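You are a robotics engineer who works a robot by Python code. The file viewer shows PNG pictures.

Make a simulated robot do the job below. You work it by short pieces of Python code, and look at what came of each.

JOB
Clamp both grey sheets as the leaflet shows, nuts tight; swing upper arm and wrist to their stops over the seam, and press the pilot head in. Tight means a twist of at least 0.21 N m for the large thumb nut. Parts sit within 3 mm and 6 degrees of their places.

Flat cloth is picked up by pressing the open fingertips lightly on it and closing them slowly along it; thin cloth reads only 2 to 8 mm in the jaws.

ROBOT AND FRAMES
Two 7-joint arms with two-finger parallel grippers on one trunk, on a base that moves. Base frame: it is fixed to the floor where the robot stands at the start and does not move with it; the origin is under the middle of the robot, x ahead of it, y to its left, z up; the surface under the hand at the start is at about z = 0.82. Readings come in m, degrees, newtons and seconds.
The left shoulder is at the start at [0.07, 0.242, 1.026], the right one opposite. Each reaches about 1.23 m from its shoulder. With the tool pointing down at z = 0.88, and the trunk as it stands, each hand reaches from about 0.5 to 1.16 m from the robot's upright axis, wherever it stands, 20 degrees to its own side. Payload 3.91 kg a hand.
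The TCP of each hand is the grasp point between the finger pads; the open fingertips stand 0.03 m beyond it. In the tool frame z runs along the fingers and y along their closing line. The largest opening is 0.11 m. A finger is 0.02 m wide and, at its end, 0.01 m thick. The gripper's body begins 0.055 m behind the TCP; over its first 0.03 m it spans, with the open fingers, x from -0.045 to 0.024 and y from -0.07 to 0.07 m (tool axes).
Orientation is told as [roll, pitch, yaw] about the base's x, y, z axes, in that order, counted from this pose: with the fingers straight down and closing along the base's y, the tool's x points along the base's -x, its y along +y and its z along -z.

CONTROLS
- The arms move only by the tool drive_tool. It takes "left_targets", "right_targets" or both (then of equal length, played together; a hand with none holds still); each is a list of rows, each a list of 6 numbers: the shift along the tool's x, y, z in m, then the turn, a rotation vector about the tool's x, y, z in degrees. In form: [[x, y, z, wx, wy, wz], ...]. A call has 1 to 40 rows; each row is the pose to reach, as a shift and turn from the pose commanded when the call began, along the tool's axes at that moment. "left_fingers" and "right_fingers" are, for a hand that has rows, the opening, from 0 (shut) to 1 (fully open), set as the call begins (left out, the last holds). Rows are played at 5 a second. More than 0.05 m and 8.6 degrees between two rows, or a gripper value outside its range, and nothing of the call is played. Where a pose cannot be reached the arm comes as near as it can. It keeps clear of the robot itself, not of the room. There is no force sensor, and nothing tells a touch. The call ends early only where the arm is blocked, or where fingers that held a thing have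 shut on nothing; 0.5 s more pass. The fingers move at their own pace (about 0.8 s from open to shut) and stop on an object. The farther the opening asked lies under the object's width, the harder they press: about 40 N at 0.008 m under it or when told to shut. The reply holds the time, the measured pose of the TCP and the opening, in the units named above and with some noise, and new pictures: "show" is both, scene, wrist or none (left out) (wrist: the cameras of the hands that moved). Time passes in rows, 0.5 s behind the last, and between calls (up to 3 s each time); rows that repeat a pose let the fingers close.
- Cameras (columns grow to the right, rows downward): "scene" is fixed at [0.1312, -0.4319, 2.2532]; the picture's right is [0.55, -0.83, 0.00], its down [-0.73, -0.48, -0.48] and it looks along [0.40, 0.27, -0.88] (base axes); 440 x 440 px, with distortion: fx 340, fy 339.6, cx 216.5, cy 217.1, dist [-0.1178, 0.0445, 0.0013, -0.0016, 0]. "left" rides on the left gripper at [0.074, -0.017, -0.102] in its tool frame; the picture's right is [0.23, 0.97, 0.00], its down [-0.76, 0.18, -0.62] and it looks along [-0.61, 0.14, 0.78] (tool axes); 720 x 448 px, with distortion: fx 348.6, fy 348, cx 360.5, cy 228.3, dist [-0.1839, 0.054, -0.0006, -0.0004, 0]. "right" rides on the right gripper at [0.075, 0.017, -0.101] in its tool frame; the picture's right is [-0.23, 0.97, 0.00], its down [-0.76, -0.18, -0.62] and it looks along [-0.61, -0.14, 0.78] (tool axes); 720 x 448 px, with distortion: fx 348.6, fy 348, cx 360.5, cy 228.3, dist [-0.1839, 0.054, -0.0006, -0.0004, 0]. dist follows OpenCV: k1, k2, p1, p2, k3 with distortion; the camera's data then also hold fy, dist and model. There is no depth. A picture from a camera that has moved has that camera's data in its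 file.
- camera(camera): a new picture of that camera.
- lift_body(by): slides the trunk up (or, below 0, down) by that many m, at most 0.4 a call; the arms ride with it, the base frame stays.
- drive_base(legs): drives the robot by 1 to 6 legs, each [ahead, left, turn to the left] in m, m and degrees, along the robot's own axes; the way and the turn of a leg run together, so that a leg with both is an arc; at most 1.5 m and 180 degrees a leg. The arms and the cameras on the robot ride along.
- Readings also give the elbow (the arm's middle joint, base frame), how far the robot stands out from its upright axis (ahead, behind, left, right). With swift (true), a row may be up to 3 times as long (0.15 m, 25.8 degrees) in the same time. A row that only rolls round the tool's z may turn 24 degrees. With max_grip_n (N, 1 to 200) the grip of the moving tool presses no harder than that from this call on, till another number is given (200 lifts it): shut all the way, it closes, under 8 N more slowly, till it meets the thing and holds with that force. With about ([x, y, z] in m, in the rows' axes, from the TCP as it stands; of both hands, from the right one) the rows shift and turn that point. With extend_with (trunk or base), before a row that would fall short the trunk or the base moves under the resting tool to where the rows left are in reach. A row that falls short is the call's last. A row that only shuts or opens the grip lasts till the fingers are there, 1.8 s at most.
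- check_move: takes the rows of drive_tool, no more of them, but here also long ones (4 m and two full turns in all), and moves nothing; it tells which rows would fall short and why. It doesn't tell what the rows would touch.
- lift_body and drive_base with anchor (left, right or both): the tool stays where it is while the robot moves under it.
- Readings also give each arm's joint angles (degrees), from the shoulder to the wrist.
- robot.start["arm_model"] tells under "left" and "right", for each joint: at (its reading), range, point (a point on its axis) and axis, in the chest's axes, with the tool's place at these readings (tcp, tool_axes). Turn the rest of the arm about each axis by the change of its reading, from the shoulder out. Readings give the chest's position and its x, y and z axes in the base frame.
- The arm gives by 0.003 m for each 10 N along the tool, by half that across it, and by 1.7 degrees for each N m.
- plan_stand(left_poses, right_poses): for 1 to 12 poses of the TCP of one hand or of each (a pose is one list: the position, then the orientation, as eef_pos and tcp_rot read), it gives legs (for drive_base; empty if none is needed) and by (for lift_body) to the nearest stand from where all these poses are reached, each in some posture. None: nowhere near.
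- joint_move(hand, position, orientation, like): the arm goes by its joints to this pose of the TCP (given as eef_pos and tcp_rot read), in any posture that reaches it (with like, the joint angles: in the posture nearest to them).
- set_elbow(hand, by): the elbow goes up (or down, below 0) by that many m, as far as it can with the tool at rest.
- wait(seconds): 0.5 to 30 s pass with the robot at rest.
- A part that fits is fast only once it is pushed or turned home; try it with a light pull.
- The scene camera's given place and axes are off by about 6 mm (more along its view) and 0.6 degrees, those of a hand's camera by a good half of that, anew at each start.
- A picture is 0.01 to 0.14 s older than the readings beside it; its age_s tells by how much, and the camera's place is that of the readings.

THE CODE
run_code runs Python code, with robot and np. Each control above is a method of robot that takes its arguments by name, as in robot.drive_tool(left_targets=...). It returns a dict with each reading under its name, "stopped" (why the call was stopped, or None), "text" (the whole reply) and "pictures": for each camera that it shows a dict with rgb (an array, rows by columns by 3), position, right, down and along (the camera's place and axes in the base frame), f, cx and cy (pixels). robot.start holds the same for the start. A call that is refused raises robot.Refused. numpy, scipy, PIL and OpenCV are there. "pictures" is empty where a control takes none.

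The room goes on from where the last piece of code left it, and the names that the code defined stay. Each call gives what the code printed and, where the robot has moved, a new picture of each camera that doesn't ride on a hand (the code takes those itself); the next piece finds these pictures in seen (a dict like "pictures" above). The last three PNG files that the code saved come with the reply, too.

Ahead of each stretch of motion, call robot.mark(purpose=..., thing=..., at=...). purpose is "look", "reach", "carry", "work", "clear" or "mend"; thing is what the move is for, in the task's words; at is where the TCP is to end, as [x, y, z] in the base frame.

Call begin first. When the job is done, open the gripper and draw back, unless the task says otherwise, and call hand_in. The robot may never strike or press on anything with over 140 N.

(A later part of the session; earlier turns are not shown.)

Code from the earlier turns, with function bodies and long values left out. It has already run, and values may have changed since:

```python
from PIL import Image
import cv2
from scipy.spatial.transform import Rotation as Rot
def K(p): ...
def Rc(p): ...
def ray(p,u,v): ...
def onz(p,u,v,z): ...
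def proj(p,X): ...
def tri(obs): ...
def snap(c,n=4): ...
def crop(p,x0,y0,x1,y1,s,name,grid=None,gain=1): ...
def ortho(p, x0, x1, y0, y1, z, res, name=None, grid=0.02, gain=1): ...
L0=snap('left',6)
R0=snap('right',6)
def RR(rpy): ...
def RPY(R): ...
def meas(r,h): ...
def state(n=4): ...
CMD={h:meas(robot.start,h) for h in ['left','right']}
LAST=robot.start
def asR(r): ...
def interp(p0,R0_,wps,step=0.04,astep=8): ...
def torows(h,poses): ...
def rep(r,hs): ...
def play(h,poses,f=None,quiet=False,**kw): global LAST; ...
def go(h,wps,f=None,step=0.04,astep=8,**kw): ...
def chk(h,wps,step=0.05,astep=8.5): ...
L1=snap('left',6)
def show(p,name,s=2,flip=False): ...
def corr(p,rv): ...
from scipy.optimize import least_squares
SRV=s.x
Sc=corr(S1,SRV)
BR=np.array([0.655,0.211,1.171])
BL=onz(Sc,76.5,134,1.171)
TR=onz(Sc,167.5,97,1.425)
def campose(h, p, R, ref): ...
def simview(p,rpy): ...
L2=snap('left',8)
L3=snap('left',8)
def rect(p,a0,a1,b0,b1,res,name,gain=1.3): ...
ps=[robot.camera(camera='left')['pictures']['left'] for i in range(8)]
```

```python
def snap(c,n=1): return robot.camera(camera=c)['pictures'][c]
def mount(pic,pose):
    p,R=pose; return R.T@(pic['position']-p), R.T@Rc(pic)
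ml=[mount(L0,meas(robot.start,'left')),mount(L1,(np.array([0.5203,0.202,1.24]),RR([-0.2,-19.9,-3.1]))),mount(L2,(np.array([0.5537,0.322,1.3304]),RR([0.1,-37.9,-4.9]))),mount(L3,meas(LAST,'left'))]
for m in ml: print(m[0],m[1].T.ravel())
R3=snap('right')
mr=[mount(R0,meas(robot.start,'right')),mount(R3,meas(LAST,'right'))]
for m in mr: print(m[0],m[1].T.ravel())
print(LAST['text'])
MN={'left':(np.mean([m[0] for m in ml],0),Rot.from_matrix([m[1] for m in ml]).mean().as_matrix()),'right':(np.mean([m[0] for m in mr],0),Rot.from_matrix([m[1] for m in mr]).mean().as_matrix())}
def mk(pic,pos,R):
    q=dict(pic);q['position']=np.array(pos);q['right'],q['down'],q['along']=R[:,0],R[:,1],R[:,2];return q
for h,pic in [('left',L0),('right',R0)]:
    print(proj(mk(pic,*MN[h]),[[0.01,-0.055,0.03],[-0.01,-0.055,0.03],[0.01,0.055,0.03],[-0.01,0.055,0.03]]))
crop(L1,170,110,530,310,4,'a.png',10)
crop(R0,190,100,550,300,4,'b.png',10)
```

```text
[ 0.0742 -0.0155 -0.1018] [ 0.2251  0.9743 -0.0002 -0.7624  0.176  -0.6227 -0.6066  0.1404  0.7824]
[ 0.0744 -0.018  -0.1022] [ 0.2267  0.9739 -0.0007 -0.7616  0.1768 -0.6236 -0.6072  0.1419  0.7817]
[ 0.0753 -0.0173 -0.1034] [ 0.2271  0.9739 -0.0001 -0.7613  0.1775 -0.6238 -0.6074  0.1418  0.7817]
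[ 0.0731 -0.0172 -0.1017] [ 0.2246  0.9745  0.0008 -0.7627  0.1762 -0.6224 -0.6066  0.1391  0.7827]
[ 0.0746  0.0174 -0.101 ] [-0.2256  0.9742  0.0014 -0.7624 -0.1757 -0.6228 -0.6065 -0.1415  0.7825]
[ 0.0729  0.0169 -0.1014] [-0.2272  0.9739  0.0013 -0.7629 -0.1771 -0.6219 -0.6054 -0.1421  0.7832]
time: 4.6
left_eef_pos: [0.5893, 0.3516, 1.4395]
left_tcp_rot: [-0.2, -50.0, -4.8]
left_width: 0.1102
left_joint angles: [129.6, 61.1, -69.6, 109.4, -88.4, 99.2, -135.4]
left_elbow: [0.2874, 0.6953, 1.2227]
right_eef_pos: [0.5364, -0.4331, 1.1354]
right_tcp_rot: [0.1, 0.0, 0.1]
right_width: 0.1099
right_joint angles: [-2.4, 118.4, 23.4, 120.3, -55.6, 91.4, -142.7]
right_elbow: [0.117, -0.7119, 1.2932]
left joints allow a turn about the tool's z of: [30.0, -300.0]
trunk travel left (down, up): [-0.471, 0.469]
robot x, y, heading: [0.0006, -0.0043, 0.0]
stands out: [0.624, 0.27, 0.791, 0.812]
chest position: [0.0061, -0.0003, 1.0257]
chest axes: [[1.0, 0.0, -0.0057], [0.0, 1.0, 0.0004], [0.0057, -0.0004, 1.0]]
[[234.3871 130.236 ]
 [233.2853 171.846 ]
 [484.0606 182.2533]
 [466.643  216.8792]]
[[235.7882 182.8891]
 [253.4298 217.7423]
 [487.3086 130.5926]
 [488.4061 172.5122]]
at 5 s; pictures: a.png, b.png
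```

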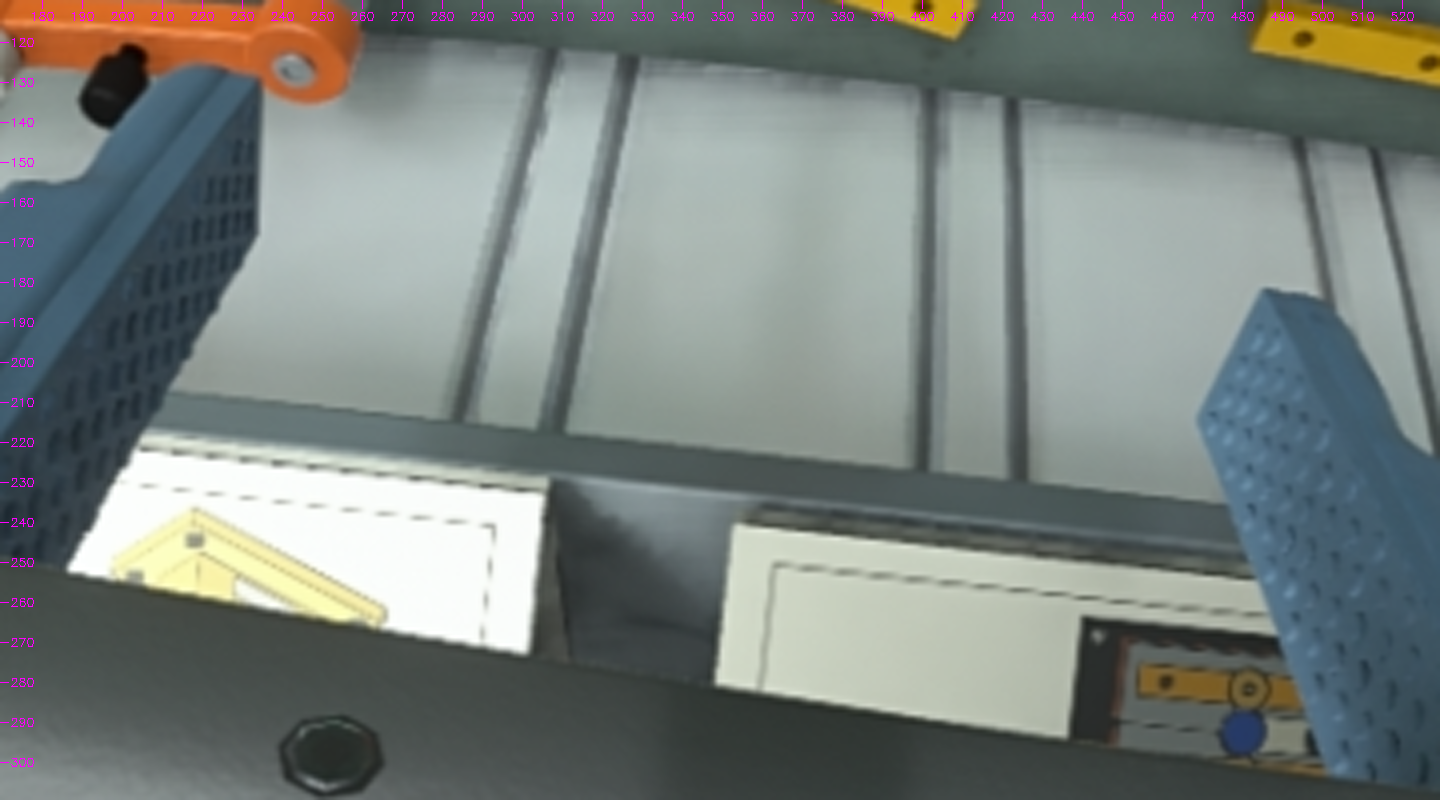

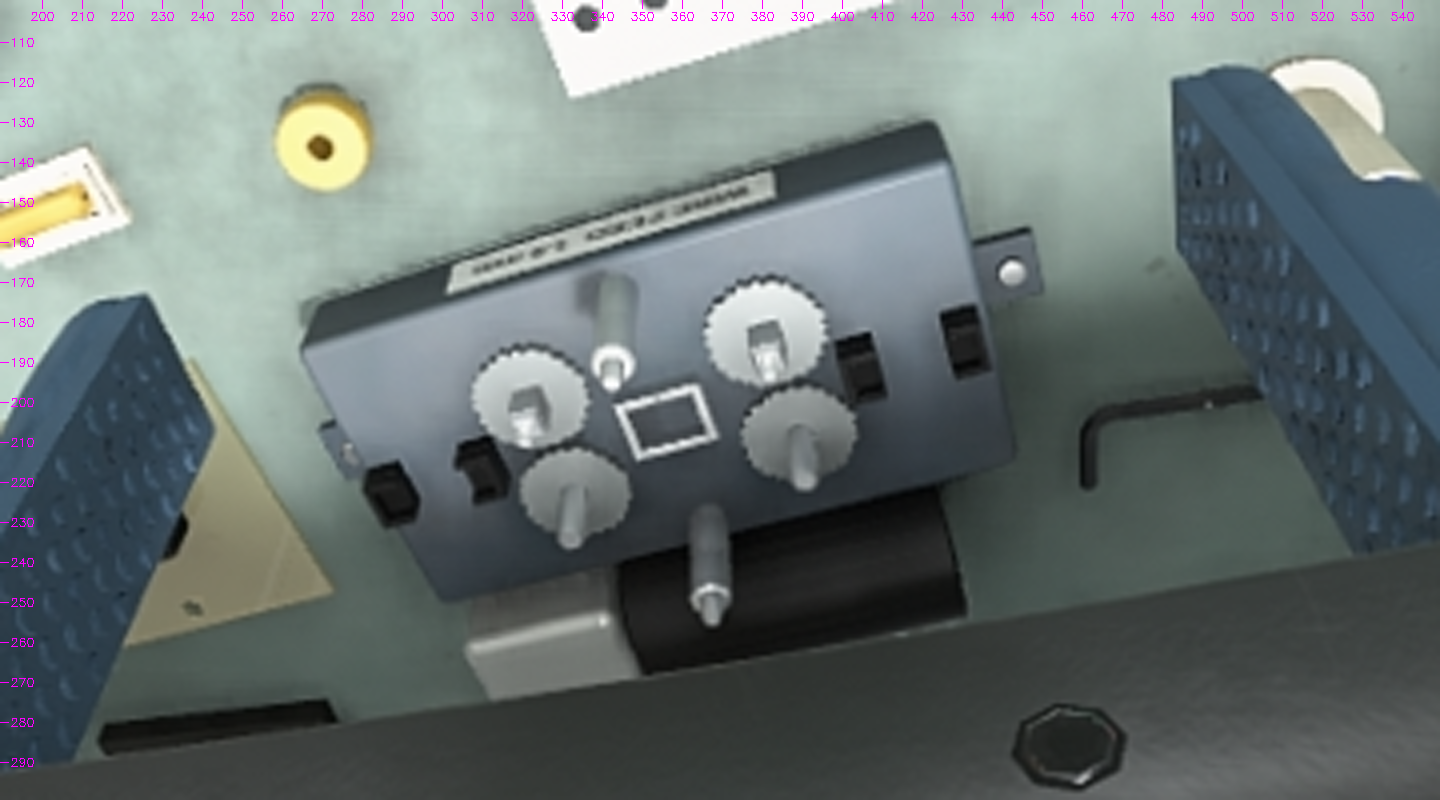

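```python
print(R0['position'],R3['position'],R0['along'],R3['along'])
def cp(x0,y0,s): return lambda X,Y:(x0+X/s-0.5,y0+Y/s-0.5)
def nomR(sg):
    al=np.array([-0.6066,0.1405*sg,0.7825]); al/=np.linalg.norm(al)
    rt=np.array([0.1405*sg,0.6066,0]); rt/=np.linalg.norm(rt)
    return np.stack([rt,np.cross(al,rt),al],1)
MN={'left':(np.array([0.0742,-0.0171,-0.1017]),nomR(1)),'right':(np.array([0.0742,0.0171,-0.1017]),nomR(-1))}
def toolpose(pic,h):
    U,_,Vt=np.linalg.svd(Rc(pic)); R=U@Vt@MN[h][1].T
    return pic['position']-R@MN[h][0],R
DM={'left':np.zeros(6),'right':np.zeros(6)}
def truemount(h,d=None):
    d=DM[h] if d is None else d
    return MN[h][0]+d[:3]/1000, Rot.from_rotvec(d[3:],degrees=True).as_matrix()@MN[h][1]
def cal(pic,h,d=None):
    p,R=toolpose(pic,h); t,M=truemount(h,d); return mk(pic,p+R@t,R@M)
def calT(pic,h,d=None): return mk(pic,*truemount(h,d))
PICS={'L0':(L0,'left'),'L1':(L1,'left'),'R0':(R0,'right'),'L2':(L2,'left'),'L3':(L3,'left')}
OBS=[]
def add(n,c,d,sig=0.35):
    for k,xy in d.items(): OBS.append((n,k,np.array(c(*xy)),sig))
add('L0',cp(115,65,6),{('c',-2,-1):(172,166),('c',-2,1):(1189,253),('c',-1,-1):(223,436),('c',-1,1):(1173,525),('c',1,-1):(231,466),('c',1,1):(1170,553),('c',2,1):(1158,791),
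 ('b',-1,-1):(365,323),('t',-1,-1):(322,362),('b',-1,1):(990,379),('t',-1,1):(968,420),('b',1,1):(987,662),('t',1,1):(969,710),'lab1':(746,850),'lab2':(753,943),'scrFR':(124,143),'scrBL':(1235,865)})
add('L1',cp(85,0,7),{('c',-1,-1):(226,61),('c',-1,1):(1097,80),('c',1,-1):(243,93),('c',1,1):(1103,111),('c',2,-1):(351,334),('c',2,1):(1150,357),
 ('b',1,-1):(440,224),('t',1,-1):(402,266),('b',1,0):(695,225),('t',1,0):(658,275),('b',1,1):(962,234),('t',1,1):(932,278),'lab1':(813,455),'lab2':(842,551),'lab3':(463,447),'scrBL':(1258,437),'elb':(521,914)})
add('R0',cp(540,20,5),{('c',-2,-1):(258,299),('c',-1,-1):(249,511),('c',1,-1):(247,535),('c',2,-1):(237,718),('b',-1,-1):(392,383),('t',-1,-1):(436,405),('b',-1,0):(629,322),('t',-1,0):(690,343),
 ('b',1,-1):(369,600),('t',1,-1):(408,629),('b',1,0):(583,547),('t',1,0):(632,574),('b',1,1):(811,487),('t',1,1):(871,508),'lab1':(501,731),'lab2':(490,805),'lab3':(215,805),'scrFR':(162,305),'elb':(665,1117)})
add('L1',cp(300,0,4),{'b1a':(133,358),'b1b':(271,403),'b1c':(403,446),'b2b':(909,502),'b2c':(1029,527),'loc1':(885,66),'loc2':(1247,141),'loc3':(998,232),'loc4':(1108,254),'spot':(97,150),'bench':(1138,632)})
add('L0',cp(0,0,2),{'b1a':(789,482.5),'b1b':(861.5,505),'b1c':(928,526.5),'b2b':(1176,541),'b2c':(1230,548),'loc1':(1206,338),'loc2':(1358,368),'loc3':(1263.5,418),'loc4':(1312,426),'spot':(789,371),'bench':(1270,589)},0.6)
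GOBS=[]
def addg(h,c,d,sig=0.5):
    for k,xy in d.items(): GOBS.append((h,k,np.array(c(*xy)),sig))
addg('left',cp(170,110,4),{('f',1,-1):(261,76),('f',-1,-1):(258,234),('f',1,1):(1266,288),('f',-1,1):(1197,418)})
addg('right',cp(190,100,4),{('f',1,-1):(146,294),('f',-1,-1):(214,429),('f',1,1):(1172,78),('f',-1,1):(1176,245)})
addg('left',cp(0,0,2),{('s',0,-1):(285.5,555),('s',1,-1):(505,597),('s',1,1):(1007,666),('s',0,1):(1162.5,682)},0.7)
addg('right',cp(0,0,2),{('s',0,-1):(228,659),('s',1,-1):(384,644),('s',1,1):(914,573),('s',0,1):(1153,529)},0.7)
PRI={'fx':(663,20),'fy':(-71,20),'fz':(845,20),'fyaw':(4,3),'cu1':(3,2),'cu2':(60,2),'cv':(95,1),'pu':(30,.3),'pv':(60,.3),'ph':(18,10),'sh':(22,10),'fa':(9.5,2),'ftz':(30,0.5),'fty':(55,0.3),'fx0':(0,0.2),
 's0x':(24,3),'s0y':(45,20),'s0z':(-65,20),'s1y':(25,20),'s1z':(-65,20),'s1x':(24,3)}
V={k:v[0] for k,v in PRI.items()}; FP={}
def FX(u,v,w=0,V_=None):
    V_=V_ or V; a=np.radians(V_['fyaw'])
    return np.array([V_['fx']+u*np.cos(a)-v*np.sin(a),V_['fy']+u*np.sin(a)+v*np.cos(a),V_['fz']+w])/1000
def pt(k,V_,FP_):
    if isinstance(k,str): return FP_[k]
    if k[0]=='c': return FX(np.sign(k[1])*V_['cu%d'%abs(k[1])],k[2]*V_['cv'],0,V_)
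    if k[0]=='b': return FX(k[1]*V_['pu'],k[2]*V_['pv'],0,V_)
    if k[0]=='t': return FX(k[1]*V_['pu'],k[2]*V_['pv'],V_['ph'] if k[2] else V_['sh'],V_)
def gpt(k,V_):
    if k[0]=='f': return np.array([V_['fx0']+k[1]*V_['fa'],k[2]*V_['fty'],V_['ftz']])/1000
    return np.array([V_['s%dx'%k[1]],k[2]*V_['s%dy'%k[1]],V_['s%dz'%k[1]]])/1000
def BA(verbose=True):
    global V,FP
    names=sorted({o[1] for o in OBS if isinstance(o[1],str) and sum(q[1]==o[1] for q in OBS)>1})
    for n in names:
        if n not in FP: FP[n]=tri([(cal(*PICS[o[0]]),*o[2]) for o in OBS if o[1]==n])[0]
    ks=list(PRI); obs=[o for o in OBS if not isinstance(o[1],str) or o[1] in names]
    x0=np.concatenate([DM['left'],DM['right'],[V.get(k,PRI[k][0]) for k in ks]]+[FP[n]*1000 for n in names])
    def un(x): return {'left':x[:6],'right':x[6:12]},dict(zip(ks,x[12:])),{n:x[12+len(ks)+3*i:15+len(ks)+3*i]/1000 for i,n in enumerate(names)}
    def f(x):
        D,V_,F_=un(x); C={n:cal(p,h,D[h]) for n,(p,h) in PICS.items()}
        r=[(proj(C[n],pt(k,V_,F_))[0]-uv)/s for n,k,uv,s in obs]
        r+=[(proj(calT(L0,h,D[h]),gpt(k,V_))[0]-uv)/s for h,k,uv,s in GOBS]
        r+=[D[h]/np.array([3,3,3,.35,.35,.35]) for h in D]
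        r+=[np.array([(V_[k]-PRI[k][0])/PRI[k][1] for k in ks])]
        return np.concatenate(r)
    s=least_squares(f,x0,loss='soft_l1',f_scale=2)
    D,V,F_=un(s.x); DM.update(D); FP.update(F_)
    sd=np.sqrt(np.diag(np.linalg.pinv(s.jac.T@s.jac)))
    if verbose:
        print('rms',np.sqrt(np.mean(s.fun**2)))
        print('L',DM['left'].round(2),sd[:6].round(2)); print('R',DM['right'].round(2),sd[6:12].round(2))
        print(' '.join('%s=%.2f(%.2f)'%(k,V[k],sd[12+i]) for i,k in enumerate(ks)))
        for i,o in enumerate(obs+GOBS):
            e=s.fun[2*i:2*i+2]
            if np.abs(e).max()>2.5: print('  big',o[0],o[1],(e*o[3]).round(2))
BA()
for k,v in FP.items(): print(k,v)
```

```text
[ 0.4636 -0.4168  1.2369] [ 0.4635 -0.4165  1.2368] [ 0.6065 -0.1401 -0.7827] [ 0.6056 -0.1397 -0.7834]
rms 0.7435397876958579
L [-0.84  0.9  -3.22  0.4   0.21  0.17] [0.78 0.29 0.79 0.07 0.15 0.08]
R [-6.47  1.55 -1.87  0.03  0.33 -0.43] [0.74 0.31 0.81 0.08 0.14 0.07]
fx=662.63(0.67) fy=-71.84(0.35) fz=846.79(1.52) fyaw=5.28(0.09) cu1=3.25(0.17) cu2=57.83(0.25) cv=95.12(0.18) pu=29.96(0.14) pv=59.94(0.13) ph=18.86(0.32) sh=20.09(0.42) fa=9.52(0.12) ftz=29.32(0.61) fty=55.69(0.38) fx0=0.02(0.20) s0x=22.71(0.58) s0y=45.34(0.53) s0z=-64.87(0.75) s1y=24.79(0.32) s1z=-65.02(0.75) s1x=22.84(0.60)
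b1a [0.77   0.1591 0.8299]
b1b [0.7806 0.2185 0.8291]
b1c [0.7903 0.2776 0.8287]
b2b [0.7602 0.5003 0.8298]
b2c [0.7565 0.5598 0.8306]
bench [0.8029 0.6569 0.8248]
elb [ 0.7954 -0.0899  0.9547]
lab1 [ 0.7594 -0.0625  0.8293]
lab2 [ 0.7851 -0.0599  0.8303]
lab3 [ 0.7673 -0.1532  0.8306]
loc1 [0.5854 0.3944 0.8349]
loc2 [0.5731 0.5291 0.8355]
loc3 [0.6148 0.4447 0.8689]
loc4 [0.6097 0.4847 0.8713]
scrBL [0.7367 0.0473 0.8324]
scrFR [ 0.616  -0.1891  0.8335]
spot [0.6873 0.1358 0.818 ]
at 5 s; pictures: none, as the robot has not moved
```

```python
C={n:cal(*PICS[n]) for n in PICS}
def toF(X):
    a=np.radians(V['fyaw']); d=np.array(X)*1000-[V['fx'],V['fy'],V['fz']]
    return np.array([d[0]*np.cos(a)+d[1]*np.sin(a),-d[0]*np.sin(a)+d[1]*np.cos(a),d[2]])
def onu(p,u_,v_,U):
    o=p['position'];d=ray(p,u_,v_);a=toF(o);b=toF(o+d)-a; return o+d*(U-a[0])/b[0]
print('bars',toF(FP['b1b']),toF(FP['b2b']),'bench corner',toF(FP['bench']))
for U in [200,215,230,245,260]:
    print(U,'L1',[round(toF(onu(C['L1'],u/2,v/2,U))[1],1) for u,v in [(611,250),(653,254),(804,270),(845,274),(993,295),(1028,298)]],
     'L0',[round(toF(onu(C['L0'],u/2,v/2,U))[1],1) for u,v in [(703,556),(752,561),(923,580),(964,583)]],
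     'L3',[round(toF(onu(C['L3'],719.5-u/2,447.5-v/2,U))[1],1) for u,v in [(847,440),(775,440)]])
for U in [-5,0,5,10,15,20]:
    print(U,onu(C['L1'],330,219.3,U),onu(C['L1'],330,231,U),toF(onu(Sc,275,224,U)))
show(L2,'a.png')
```

```text
bars [144.1918 278.2834 -17.6971] [149.8525 560.7554 -16.9916] bench corner [206.7923 712.7048 -21.9851]
200 L1 [np.float64(173.2), np.float64(211.0), np.float64(345.7), np.float64(382.6), np.float64(520.6), np.float64(555.5)] L0 [np.float64(167.5), np.float64(205.3), np.float64(342.6), np.float64(377.9)] L3 [np.float64(351.1), np.float64(388.7)]
215 L1 [np.float64(169.3), np.float64(208.4), np.float64(347.8), np.float64(386.1), np.float64(529.0), np.float64(565.1)] L0 [np.float64(168.9), np.float64(208.2), np.float64(350.8), np.float64(387.4)] L3 [np.float64(347.6), np.float64(386.8)]
230 L1 [np.float64(165.3), np.float64(205.8), np.float64(350.0), np.float64(389.6), np.float64(537.4), np.float64(574.7)] L0 [np.float64(170.3), np.float64(211.1), np.float64(359.0), np.float64(397.0)] L3 [np.float64(344.1), np.float64(384.9)]
245 L1 [np.float64(161.4), np.float64(203.2), np.float64(352.2), np.float64(393.1), np.float64(545.7), np.float64(584.3)] L0 [np.float64(171.7), np.float64(214.0), np.float64(367.3), np.float64(406.6)] L3 [np.float64(340.6), np.float64(382.9)]
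260 L1 [np.float64(157.4), np.float64(200.6), np.float64(354.3), np.float64(396.5), np.float64(554.1), np.float64(593.9)] L0 [np.float64(173.1), np.float64(216.9), np.float64(375.5), np.float64(416.2)] L3 [np.float64(337.1), np.float64(381.0)]
-5 [0.6334 0.1901 1.1719] [0.6333 0.1914 1.1821] [  -5.     -228.5976  367.7826]
0 [0.6384 0.19   1.1686] [0.6383 0.1914 1.179 ] [   0.     -227.871   358.4647]
5 [0.6434 0.19   1.1654] [0.6433 0.1914 1.176 ] [   5.     -227.1444  349.1467]
10 [0.6485 0.19   1.1621] [0.6483 0.1914 1.173 ] [  10.     -226.4178  339.8288]
15 [0.6535 0.19   1.1588] [0.6533 0.1914 1.1699] [  15.     -225.6912  330.5108]
20 [0.6585 0.1899 1.1556] [0.6584 0.1914 1.1669] [  20.     -224.9647  321.1928]
at 5 s; pictures: a.png
```

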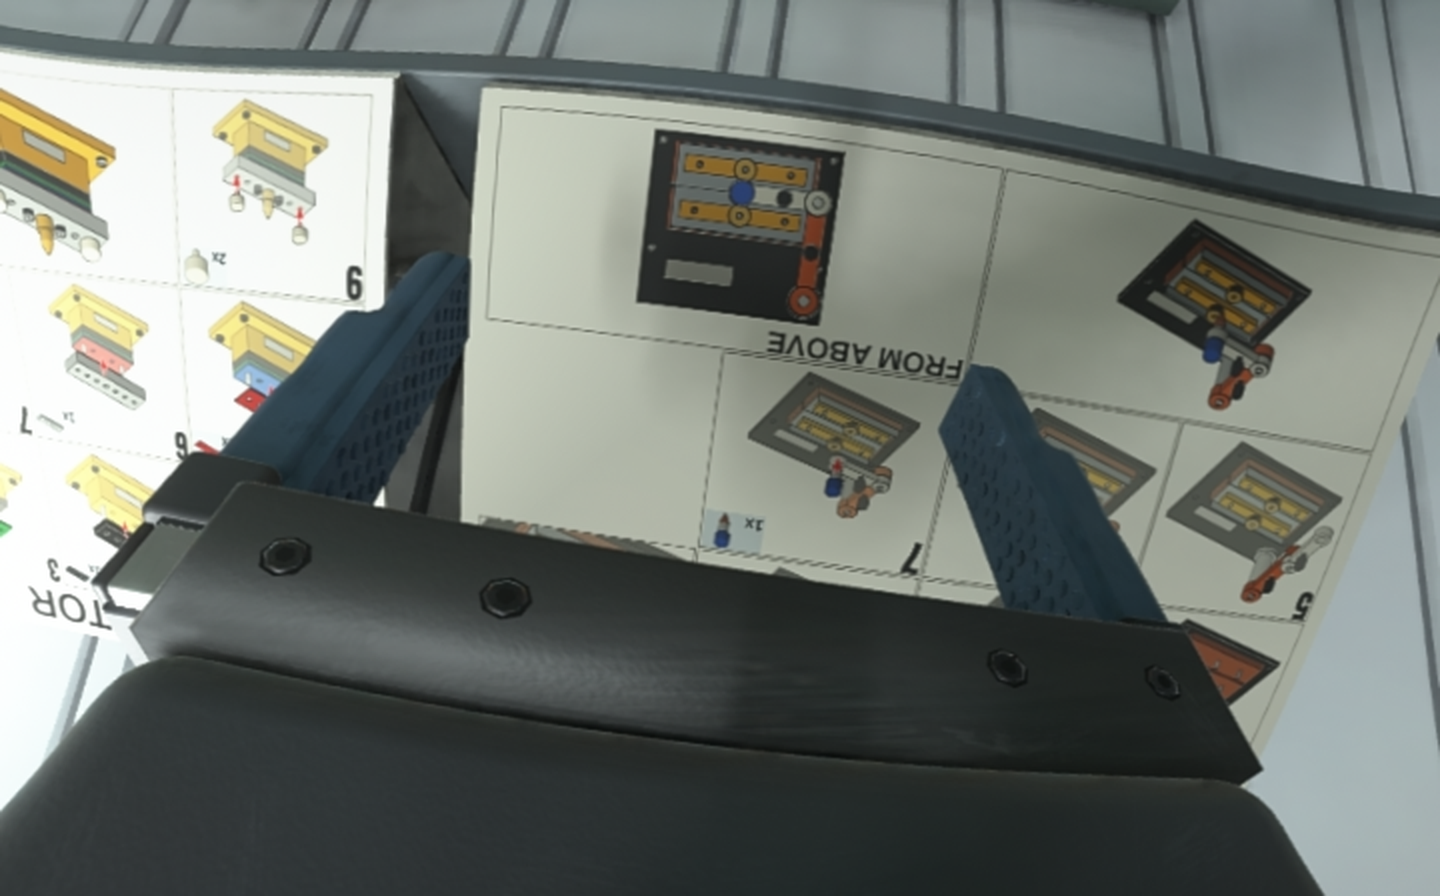

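```python
for U in [0,5,10,15,20]: print(U,onu(C['L2'],300,30.5,U),onu(C['L2'],220,37.5,U))
T=calT(L0,'left')
def onax(p,u,v,ax,val):
    d=ray(p,u,v);o=p['position'];return o+d*(val-o[ax])/d[ax]
for uv in [(242,481),(1181,623),(132,630),(1262,770),(160,660),(1245,790),(0,810),(1322,895)]: print(uv,onax(T,uv[0]/2,uv[1]/2,0,0.023)*1000)
for uv in [(93,580),(143,513),(190,453),(345,312),(430,252),(222,452)]: print(uv,onax(T,uv[0]/2,uv[1]/2,0,0.012)*1000)
S2=corr(snap('scene'),SRV)
ortho(S2,0.42,0.58,-0.32,0.15,0.822,0.00032,'a.png',0.02)
ortho(S2,0.5,0.9,-1.0,-0.5,0.83,0.0004,'b.png',0.05)
ortho(S2,0.5,0.86,0.0,0.66,0.83,0.00045,'c.png',0.05,1.3)
```

```text
0 [0.6318 0.2615 1.1744] [0.6373 0.2015 1.1857]
5 [0.6369 0.2601 1.1695] [0.6426 0.1986 1.1811]
10 [0.6421 0.2587 1.1646] [0.6479 0.1957 1.1764]
15 [0.6472 0.2573 1.1596] [0.6532 0.1928 1.1718]
20 [0.6524 0.256  1.1547] [0.6585 0.1899 1.1672]
(242, 481) [ 23.     -53.4494 -57.3369]
(1181, 623) [ 23.      53.2818 -55.893 ]
(132, 630) [ 23.     -53.1334 -75.8019]
(1262, 770) [ 23.      52.9729 -75.6109]
(160, 660) [ 23.     -49.4894 -77.8601]
(1245, 790) [ 23.      48.9877 -77.941 ]
(0, 810) [ 23.     -52.0289 -89.6459]
(1322, 895) [ 23.      50.9544 -87.4997]
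(93, 580) [ 12.     -68.5361 -64.7479]
(143, 513) [ 12.     -69.5174 -54.8351]
(190, 453) [ 12.     -70.3004 -44.    ]
(345, 312) [ 12.    -67.002  -4.77 ]
(430, 252) [ 12.     -62.1797  23.369 ]
(222, 452) [ 12.     -66.6517 -42.7307]
at 5 s; pictures: a.png, b.png, c.png
```

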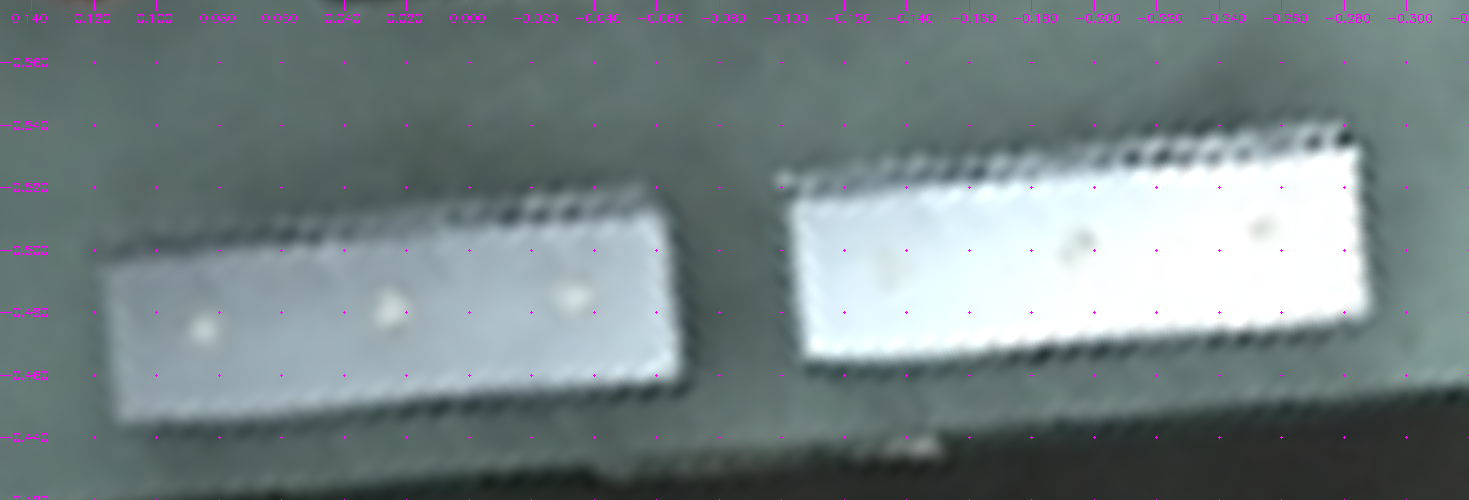

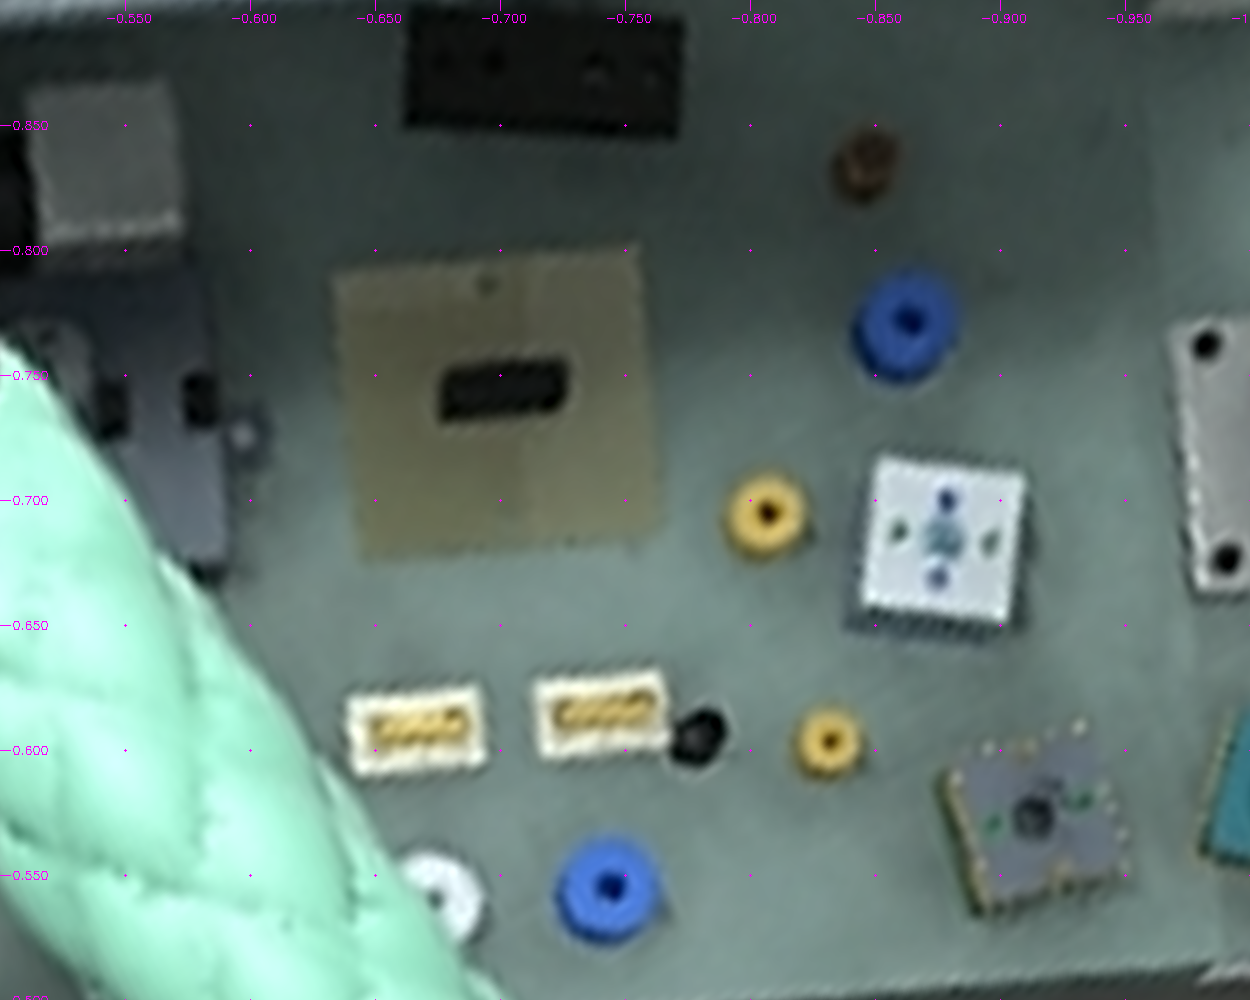

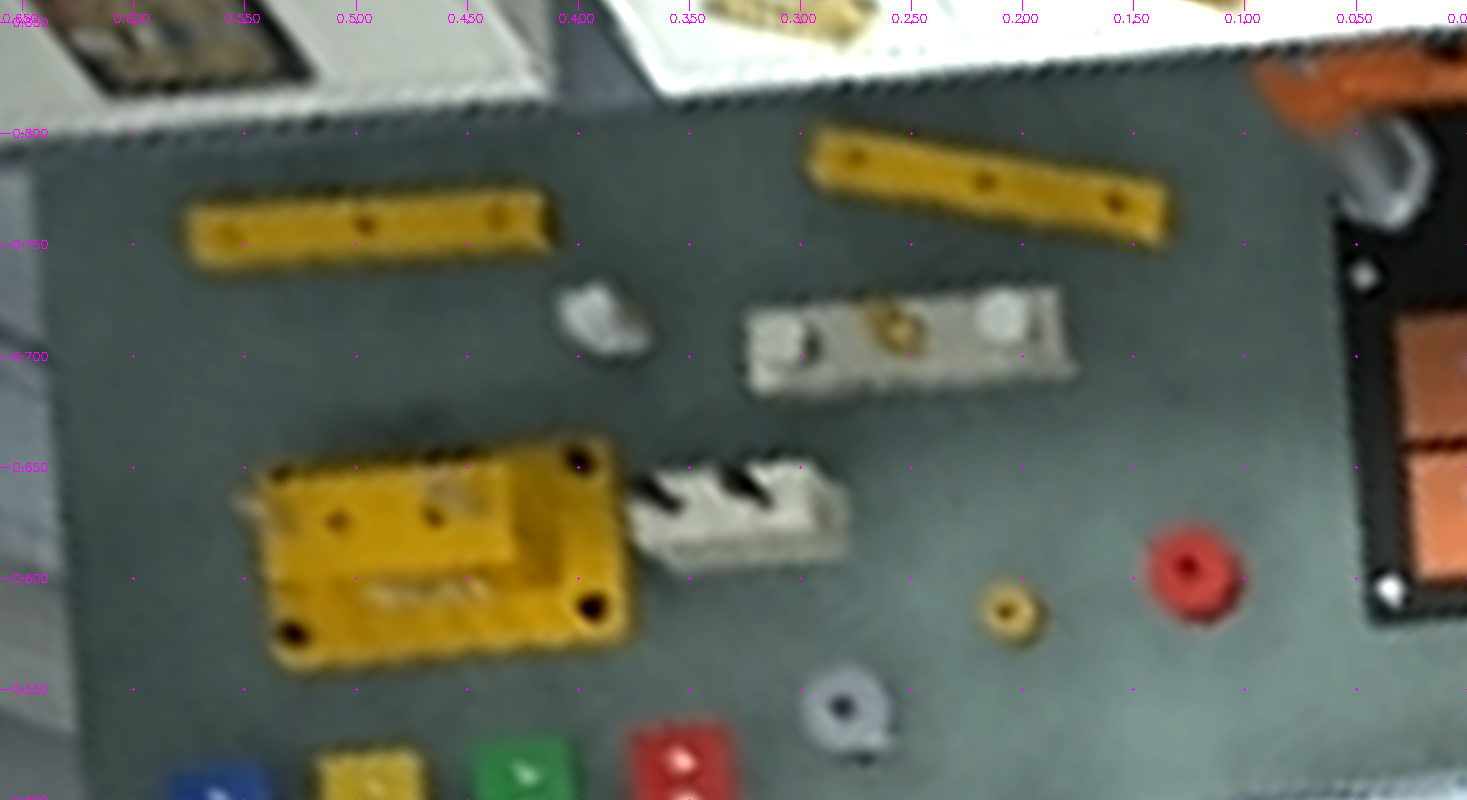

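```python
AM=robot.start['arm_model']
def fk(h,q,cpos=None,cax=None):
    m=AM[h]; cpos=np.array(LAST['chest position'] if cpos is None else cpos); A=np.array(LAST['chest axes'] if cax is None else cax).T
    R=np.eye(3);t=np.zeros(3);pts=[];axs=[]
    for i in range(7):
        p=np.array(m['point'][i]);a=np.array(m['axis'][i]);a=a/np.linalg.norm(a)
        pts.append(R@p+t);axs.append(R@a)
        Ri=Rot.from_rotvec(a*np.radians(q[i]-m['at'][i])).as_matrix()
        t=t+R@(p-Ri@p);R=R@Ri
    tcp=R@np.array(m['tcp'])+t;TR_=R@np.array(m['tool_axes']).T
    return A@tcp+cpos,A@TR_,np.array(pts)@A.T+cpos,np.array(axs)@A.T
def ikstep(h,q,p,R,**kw):
    q=np.array(q,float);rg=np.array(AM[h]['range'])
    for it in range(30):
        tp,tR,pts,axs=fk(h,q,**kw)
        e=np.concatenate([p-tp,0.3*Rot.from_matrix(R@tR.T).as_rotvec()])
        if np.linalg.norm(e)<2e-4:break
        J=np.vstack([np.cross(axs,tp-pts).T,0.3*axs.T])
        w=np.ones(7)
        for k in range(2):
            Jw=J*w; dq=np.degrees(w*(Jw.T@np.linalg.solve(Jw@Jw.T+1e-5*np.eye(6),e)))
            bad=((q+dq>rg[:,1])|(q+dq<rg[:,0]))
            if not bad.any():break
            w[bad]=0.01
        q=np.clip(q+np.clip(dq,-8,8),rg[:,0],rg[:,1])
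    return q,np.linalg.norm(e)
def shelfd(X):
    f=toF(X); du=max(12-f[0],0); dz=max(1157-X[2]*1000,0)
    if X[2]>1.17: du=max(12+(X[2]-1.17)*560-f[0],0)*0.87
    return np.hypot(du,dz)
def clearance(wr,el):
    return min(shelfd(wr+(el-wr)*t)-(45+20*t) for t in np.linspace(0,1,21))
def sim(h,wps,q=None,start=None,**kw):
    q=np.array(LAST[h+'_joint angles'] if q is None else q); cur=start or CMD[h]
    for w in wps:
        mc=1e9;me=0
        for p,R in interp(*cur,[w],0.04,10):
            q,e=ikstep(h,q,p,R,**kw);_,_,pts,_=fk(h,q,**kw);mc=min(mc,clearance(pts[5],pts[3]));me=max(me,e)
        cur=(p,R)
        print(np.round(p,3),np.round(RPY(R)),'q',q.round(),'el',pts[3].round(2),'clr %.0f err %.4f'%(mc,me))
    return q,cur
print(fk('left',LAST['left_joint angles'])[0],fk('left',LAST['left_joint angles'])[2][3],LAST['left_elbow'])
sim('left',[([0.52,0.20,1.24],[0,-20,-3]),([0.555,0.32,1.33],[0,-38,-5]),([0.59,0.35,1.44],[0,-50,-5])],q=robot.start['left_joint angles'],start=meas(robot.start,'left'))
print()
_=sim('left',[([0.5,0.22,1.25],[0,-20,35]),([0.5,0.03,0.98],[0,0,95]),([0.5,0.03,0.86],[0,0,95]),([0.72,-0.066,0.91],[0,0,95]),([0.78,0.22,0.86],[0,0,80]),([0.76,0.5,0.86],[0,0,94])])
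print()
_=sim('right',[([0.52,-0.19,0.98],[0,0,-85]),([0.52,-0.19,0.86],[0,0,-85]),([0.53,-0.13,0.93],[0,0,-175]),([0.606,-0.077,0.91],[0,0,-265]),([0.56,-0.3,0.95],[0,0,-150]),([0.607,-0.565,0.86],[0,0,0]),([0.56,-0.3,0.95],[0,0,10]),([0.692,-0.069,0.9],[0,0,20])])
```

```text
[0.5796 0.3552 1.4434] [0.285  0.7015 1.2215] [0.2874, 0.6953, 1.2227]
[0.52 0.2  1.24] [  0. -20.  -3.] q [ 108.   49.  -58.  124.  -72.  115. -104.] el [0.42 0.63 1.16] clr 42 err 0.0000
[0.555 0.32  1.33 ] [ -0. -38.  -5.] q [ 110.   59.  -52.  119.  -86.  111. -126.] el [0.35 0.69 1.15] clr 119 err 0.0000
[0.59 0.35 1.44] [  0. -50.  -5.] q [ 115.   56.  -51.  109.  -95.  108. -136.] el [0.36 0.68 1.18] clr 155 err 0.0000

[0.5  0.22 1.25] [ -0. -20.  35.] q [131.  51. -83. 124. -65. 114. -71.] el [0.34 0.65 1.27] clr 212 err 0.0000
[0.5  0.03 0.98] [-0.  0. 95.] q [ 118.   35. -100.  131.  -68.   80.    7.] el [0.48 0.53 1.24] clr 89 err 0.0000
[0.5  0.03 0.86] [ 0.  0. 95.] q [ 111.   33. -108.  133.  -81.   74.   11.] el [0.51 0.51 1.18] clr 33 err 0.0000
[ 0.72  -0.066  0.91 ] [ 0.  0. 95.] q [ 108.   21. -105.  100.  -74.   80.   -9.] el [0.56 0.4  1.18] clr -35 err 0.0000
[0.78 0.22 0.86] [ 0.  0. 80.] q [ 106.   45. -109.  102.  -80.   80.  -45.] el [0.46 0.6  1.13] clr -32 err 0.0000
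[0.76 0.5  0.86] [ 0.  0. 94.] q [ 109.   66. -112.   98.  -83.   84.  -55.] el [0.31 0.72 1.1 ] clr 17 err 0.0000

[ 0.52 -0.19  0.98] [  0.   0. -85.] q [-22. 146.  30. 134. -51.  55. -38.] el [ 0.27 -0.53  1.44] clr 99 err 0.0001
[ 0.52 -0.19  0.86] [  0.   0. -85.] q [-35. 146.  29. 137. -69.  46. -25.] el [ 0.36 -0.53  1.38] clr 122 err 0.0000
[ 0.53 -0.13  0.93] [   0.    0. -175.] q [-36. 147.  41. 133. -61.  55.  66.] el [ 0.36 -0.52  1.39] clr 109 err 0.0000
[ 0.606 -0.077  0.91 ] [ 0.  0. 95.] q [-52. 147.  55. 123. -68.  65. 160.] el [ 0.45 -0.51  1.3 ] clr 44 err 0.0000
[ 0.56 -0.3   0.95] [   0.    0. -150.] q [-54. 115.  63. 130. -75.  86.  31.] el [ 0.28 -0.72  1.17] clr 47 err 0.0000
[ 0.607 -0.565  0.86 ] [-0.  0. -0.] q [ -61.   96.   62.  114.  -87.   89. -151.] el [ 0.15 -0.78  1.05] clr 90 err 0.0000
[ 0.56 -0.3   0.95] [ 0.  0. 10.] q [ -58.  114.   68.  130.  -75.   88. -129.] el [ 0.29 -0.72  1.15] clr 90 err 0.0000
[ 0.692 -0.069  0.9  ] [ 0.  0. 20.] q [ -65.  146.   67.  111.  -74.   75. -129.] el [ 0.5  -0.52  1.21] clr 3 err 0.0000
at 5 s; pictures: none, as the robot has not moved
```

```python
def truepose(h): return toolpose(snap(h),h)
for h in ['left','right']:
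    p,R=truepose(h); print(h,(p-CMD[h][0])*1000,Rot.from_matrix(R@CMD[h][1].T).as_rotvec(degrees=True))
for n,w in [('L1',[0.52,0.2,1.24]),('L2',[0.555,0.32,1.33])]: print(toolpose(*PICS[n])[0]-w)
print(toolpose(L0,'left')[0],toolpose(R0,'right')[0])
robot.mark(purpose='reach',thing='grey sheet',at=[0.506,0.02,0.86])
r=robot.lift_body(by=-0.13); LAST=r
for h in ['left','right']: CMD[h]=truepose(h)
rep(r,['left','right'])
r=go('left',[([0.53,0.27,1.23],[0,-32,15]),([0.505,0.12,1.08],[0,-10,65]),([0.506,0.025,0.975],[0,0,95])],f=0.06,step=0.045,astep=8.4)
L4=snap('left'); PICS['L4']=(L4,'left'); show(L4,'a.png')
p,R=truepose('left'); print((p-CMD['left'][0])*1000,RPY(R))
```

```text
left [0.0146 1.3011 0.3167] [-0.1079  0.0185 -0.0321]
right [-0.6285  0.4933 -0.9092] [-0.056   0.0743  0.0118]
[-0.0001  0.0014  0.0005]
[-0.0032  0.0021  0.0012]
[0.5387 0.0579 1.1063] [ 0.5378 -0.4339  1.1352]
left t 6.7 pos [0.5896 0.351  1.3103] rot [-0.2, -50.1, -4.8] w 0.1102 err mm [ 0.4 -1.9 -1.4] deg [0.2 0.1 0. ] 
   q [129.8, 61.0, -69.8, 109.3, -88.5, 99.1, -135.4] elbow [0.2858, 0.6985, 1.0923] chest [0.0058, 0.0006, 0.8961]
right t 6.7 pos [ 0.5366 -0.434   1.0081] rot [0.1, 0.0, 0.1] w 0.1099 err mm [-0.1  1.4  0.8] deg [ 0.1 -0.   0.2] 
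   q [-2.5, 118.5, 23.5, 120.2, -55.5, 91.4, -142.8] elbow [0.119, -0.7099, 1.1642] chest [0.0058, 0.0006, 0.8961]
left t 10.8 pos [0.5055 0.0249 0.9722] rot [0.3, -0.1, 94.8] w 0.0597 err mm [-0.5 -0.1 -2.8] deg [ 0.1  0.3 -0.2] 
   q [137.0, 33.8, -106.2, 124.6, -51.4, 79.5, -3.6] elbow [0.3958, 0.5157, 1.2319] chest [0.0049, -0.0034, 0.8966]
[-0.6564  0.6199 -3.561 ] [ 0.3704 -0.1744 94.8999]
at 11 s; pictures: scene, a.png
```

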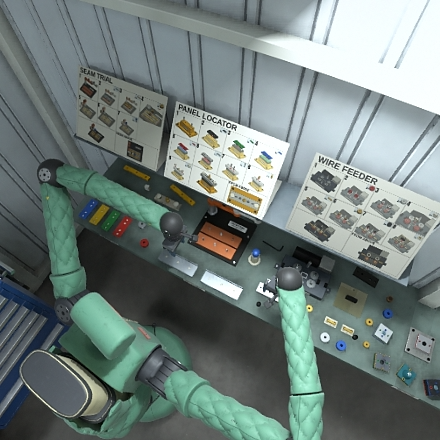

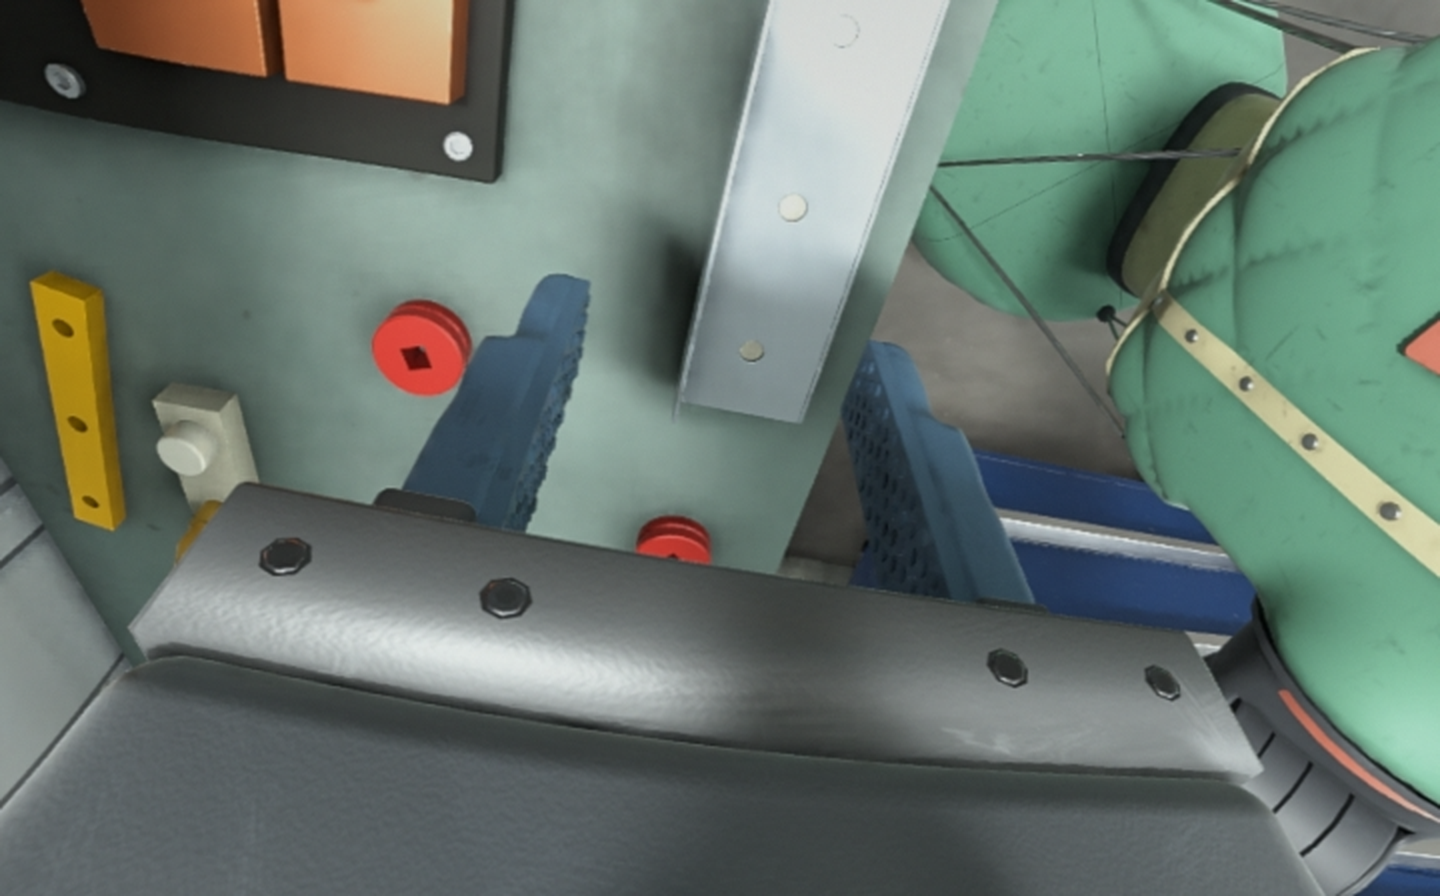

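```python
p,R=truepose('left'); print((p-CMD['left'][0])*1000,RPY(R))
for i in range(3):
    r=robot.wait(seconds=0.5); LAST=r
    pic=snap('left'); p,R=toolpose(pic,'left'); print('cam',(p-CMD['left'][0])*1000,RPY(R),'read',(meas(r,'left')[0]-CMD['left'][0])*1000,r['left_tcp_rot'],r['chest position'])
    sh=cv2.phaseCorrelate(cv2.cvtColor(L4['rgb'][:128,:480],cv2.COLOR_RGB2GRAY).astype(np.float32),cv2.cvtColor(pic['rgb'][:128,:480],cv2.COLOR_RGB2GRAY).astype(np.float32),cv2.createHanningWindow((480,128),cv2.CV_32F)); print(sh)
L4b=pic
crop(L4b,320,0,490,220,6,'a.png',10)
crop(L4b,0,0,280,280,5,'b.png',10)
```

```text
[-0.6564  0.6199 -3.561 ] [ 0.3704 -0.1744 94.8999]
cam [-0.7369  0.6311 -3.5576] [ 0.3605 -0.1794 94.8978] read [-0.5 -0.1 -2.8] [0.3, -0.1, 94.8] [0.0049, -0.0033, 0.8966]
((-0.0009817929202426967, -0.32932542761821537), 0.99757958004872)
cam [-0.7374  0.739  -3.5518] [ 0.3608 -0.1838 94.8972] read [-0.6  0.  -2.8] [0.3, -0.1, 94.8] [0.0049, -0.0033, 0.8966]
((-0.04784783123091074, -0.388007841589868), 0.9991913304974636)
cam [-0.7252  0.7375 -3.5557] [ 0.3552 -0.1821 94.8955] read [-0.6  0.  -2.7] [0.3, -0.1, 94.8] [0.0049, -0.0033, 0.8966]
((-0.021434732536476986, -0.39997798268950646), 1.004491630072395)
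at 12 s; pictures: scene, a.png, b.png
```

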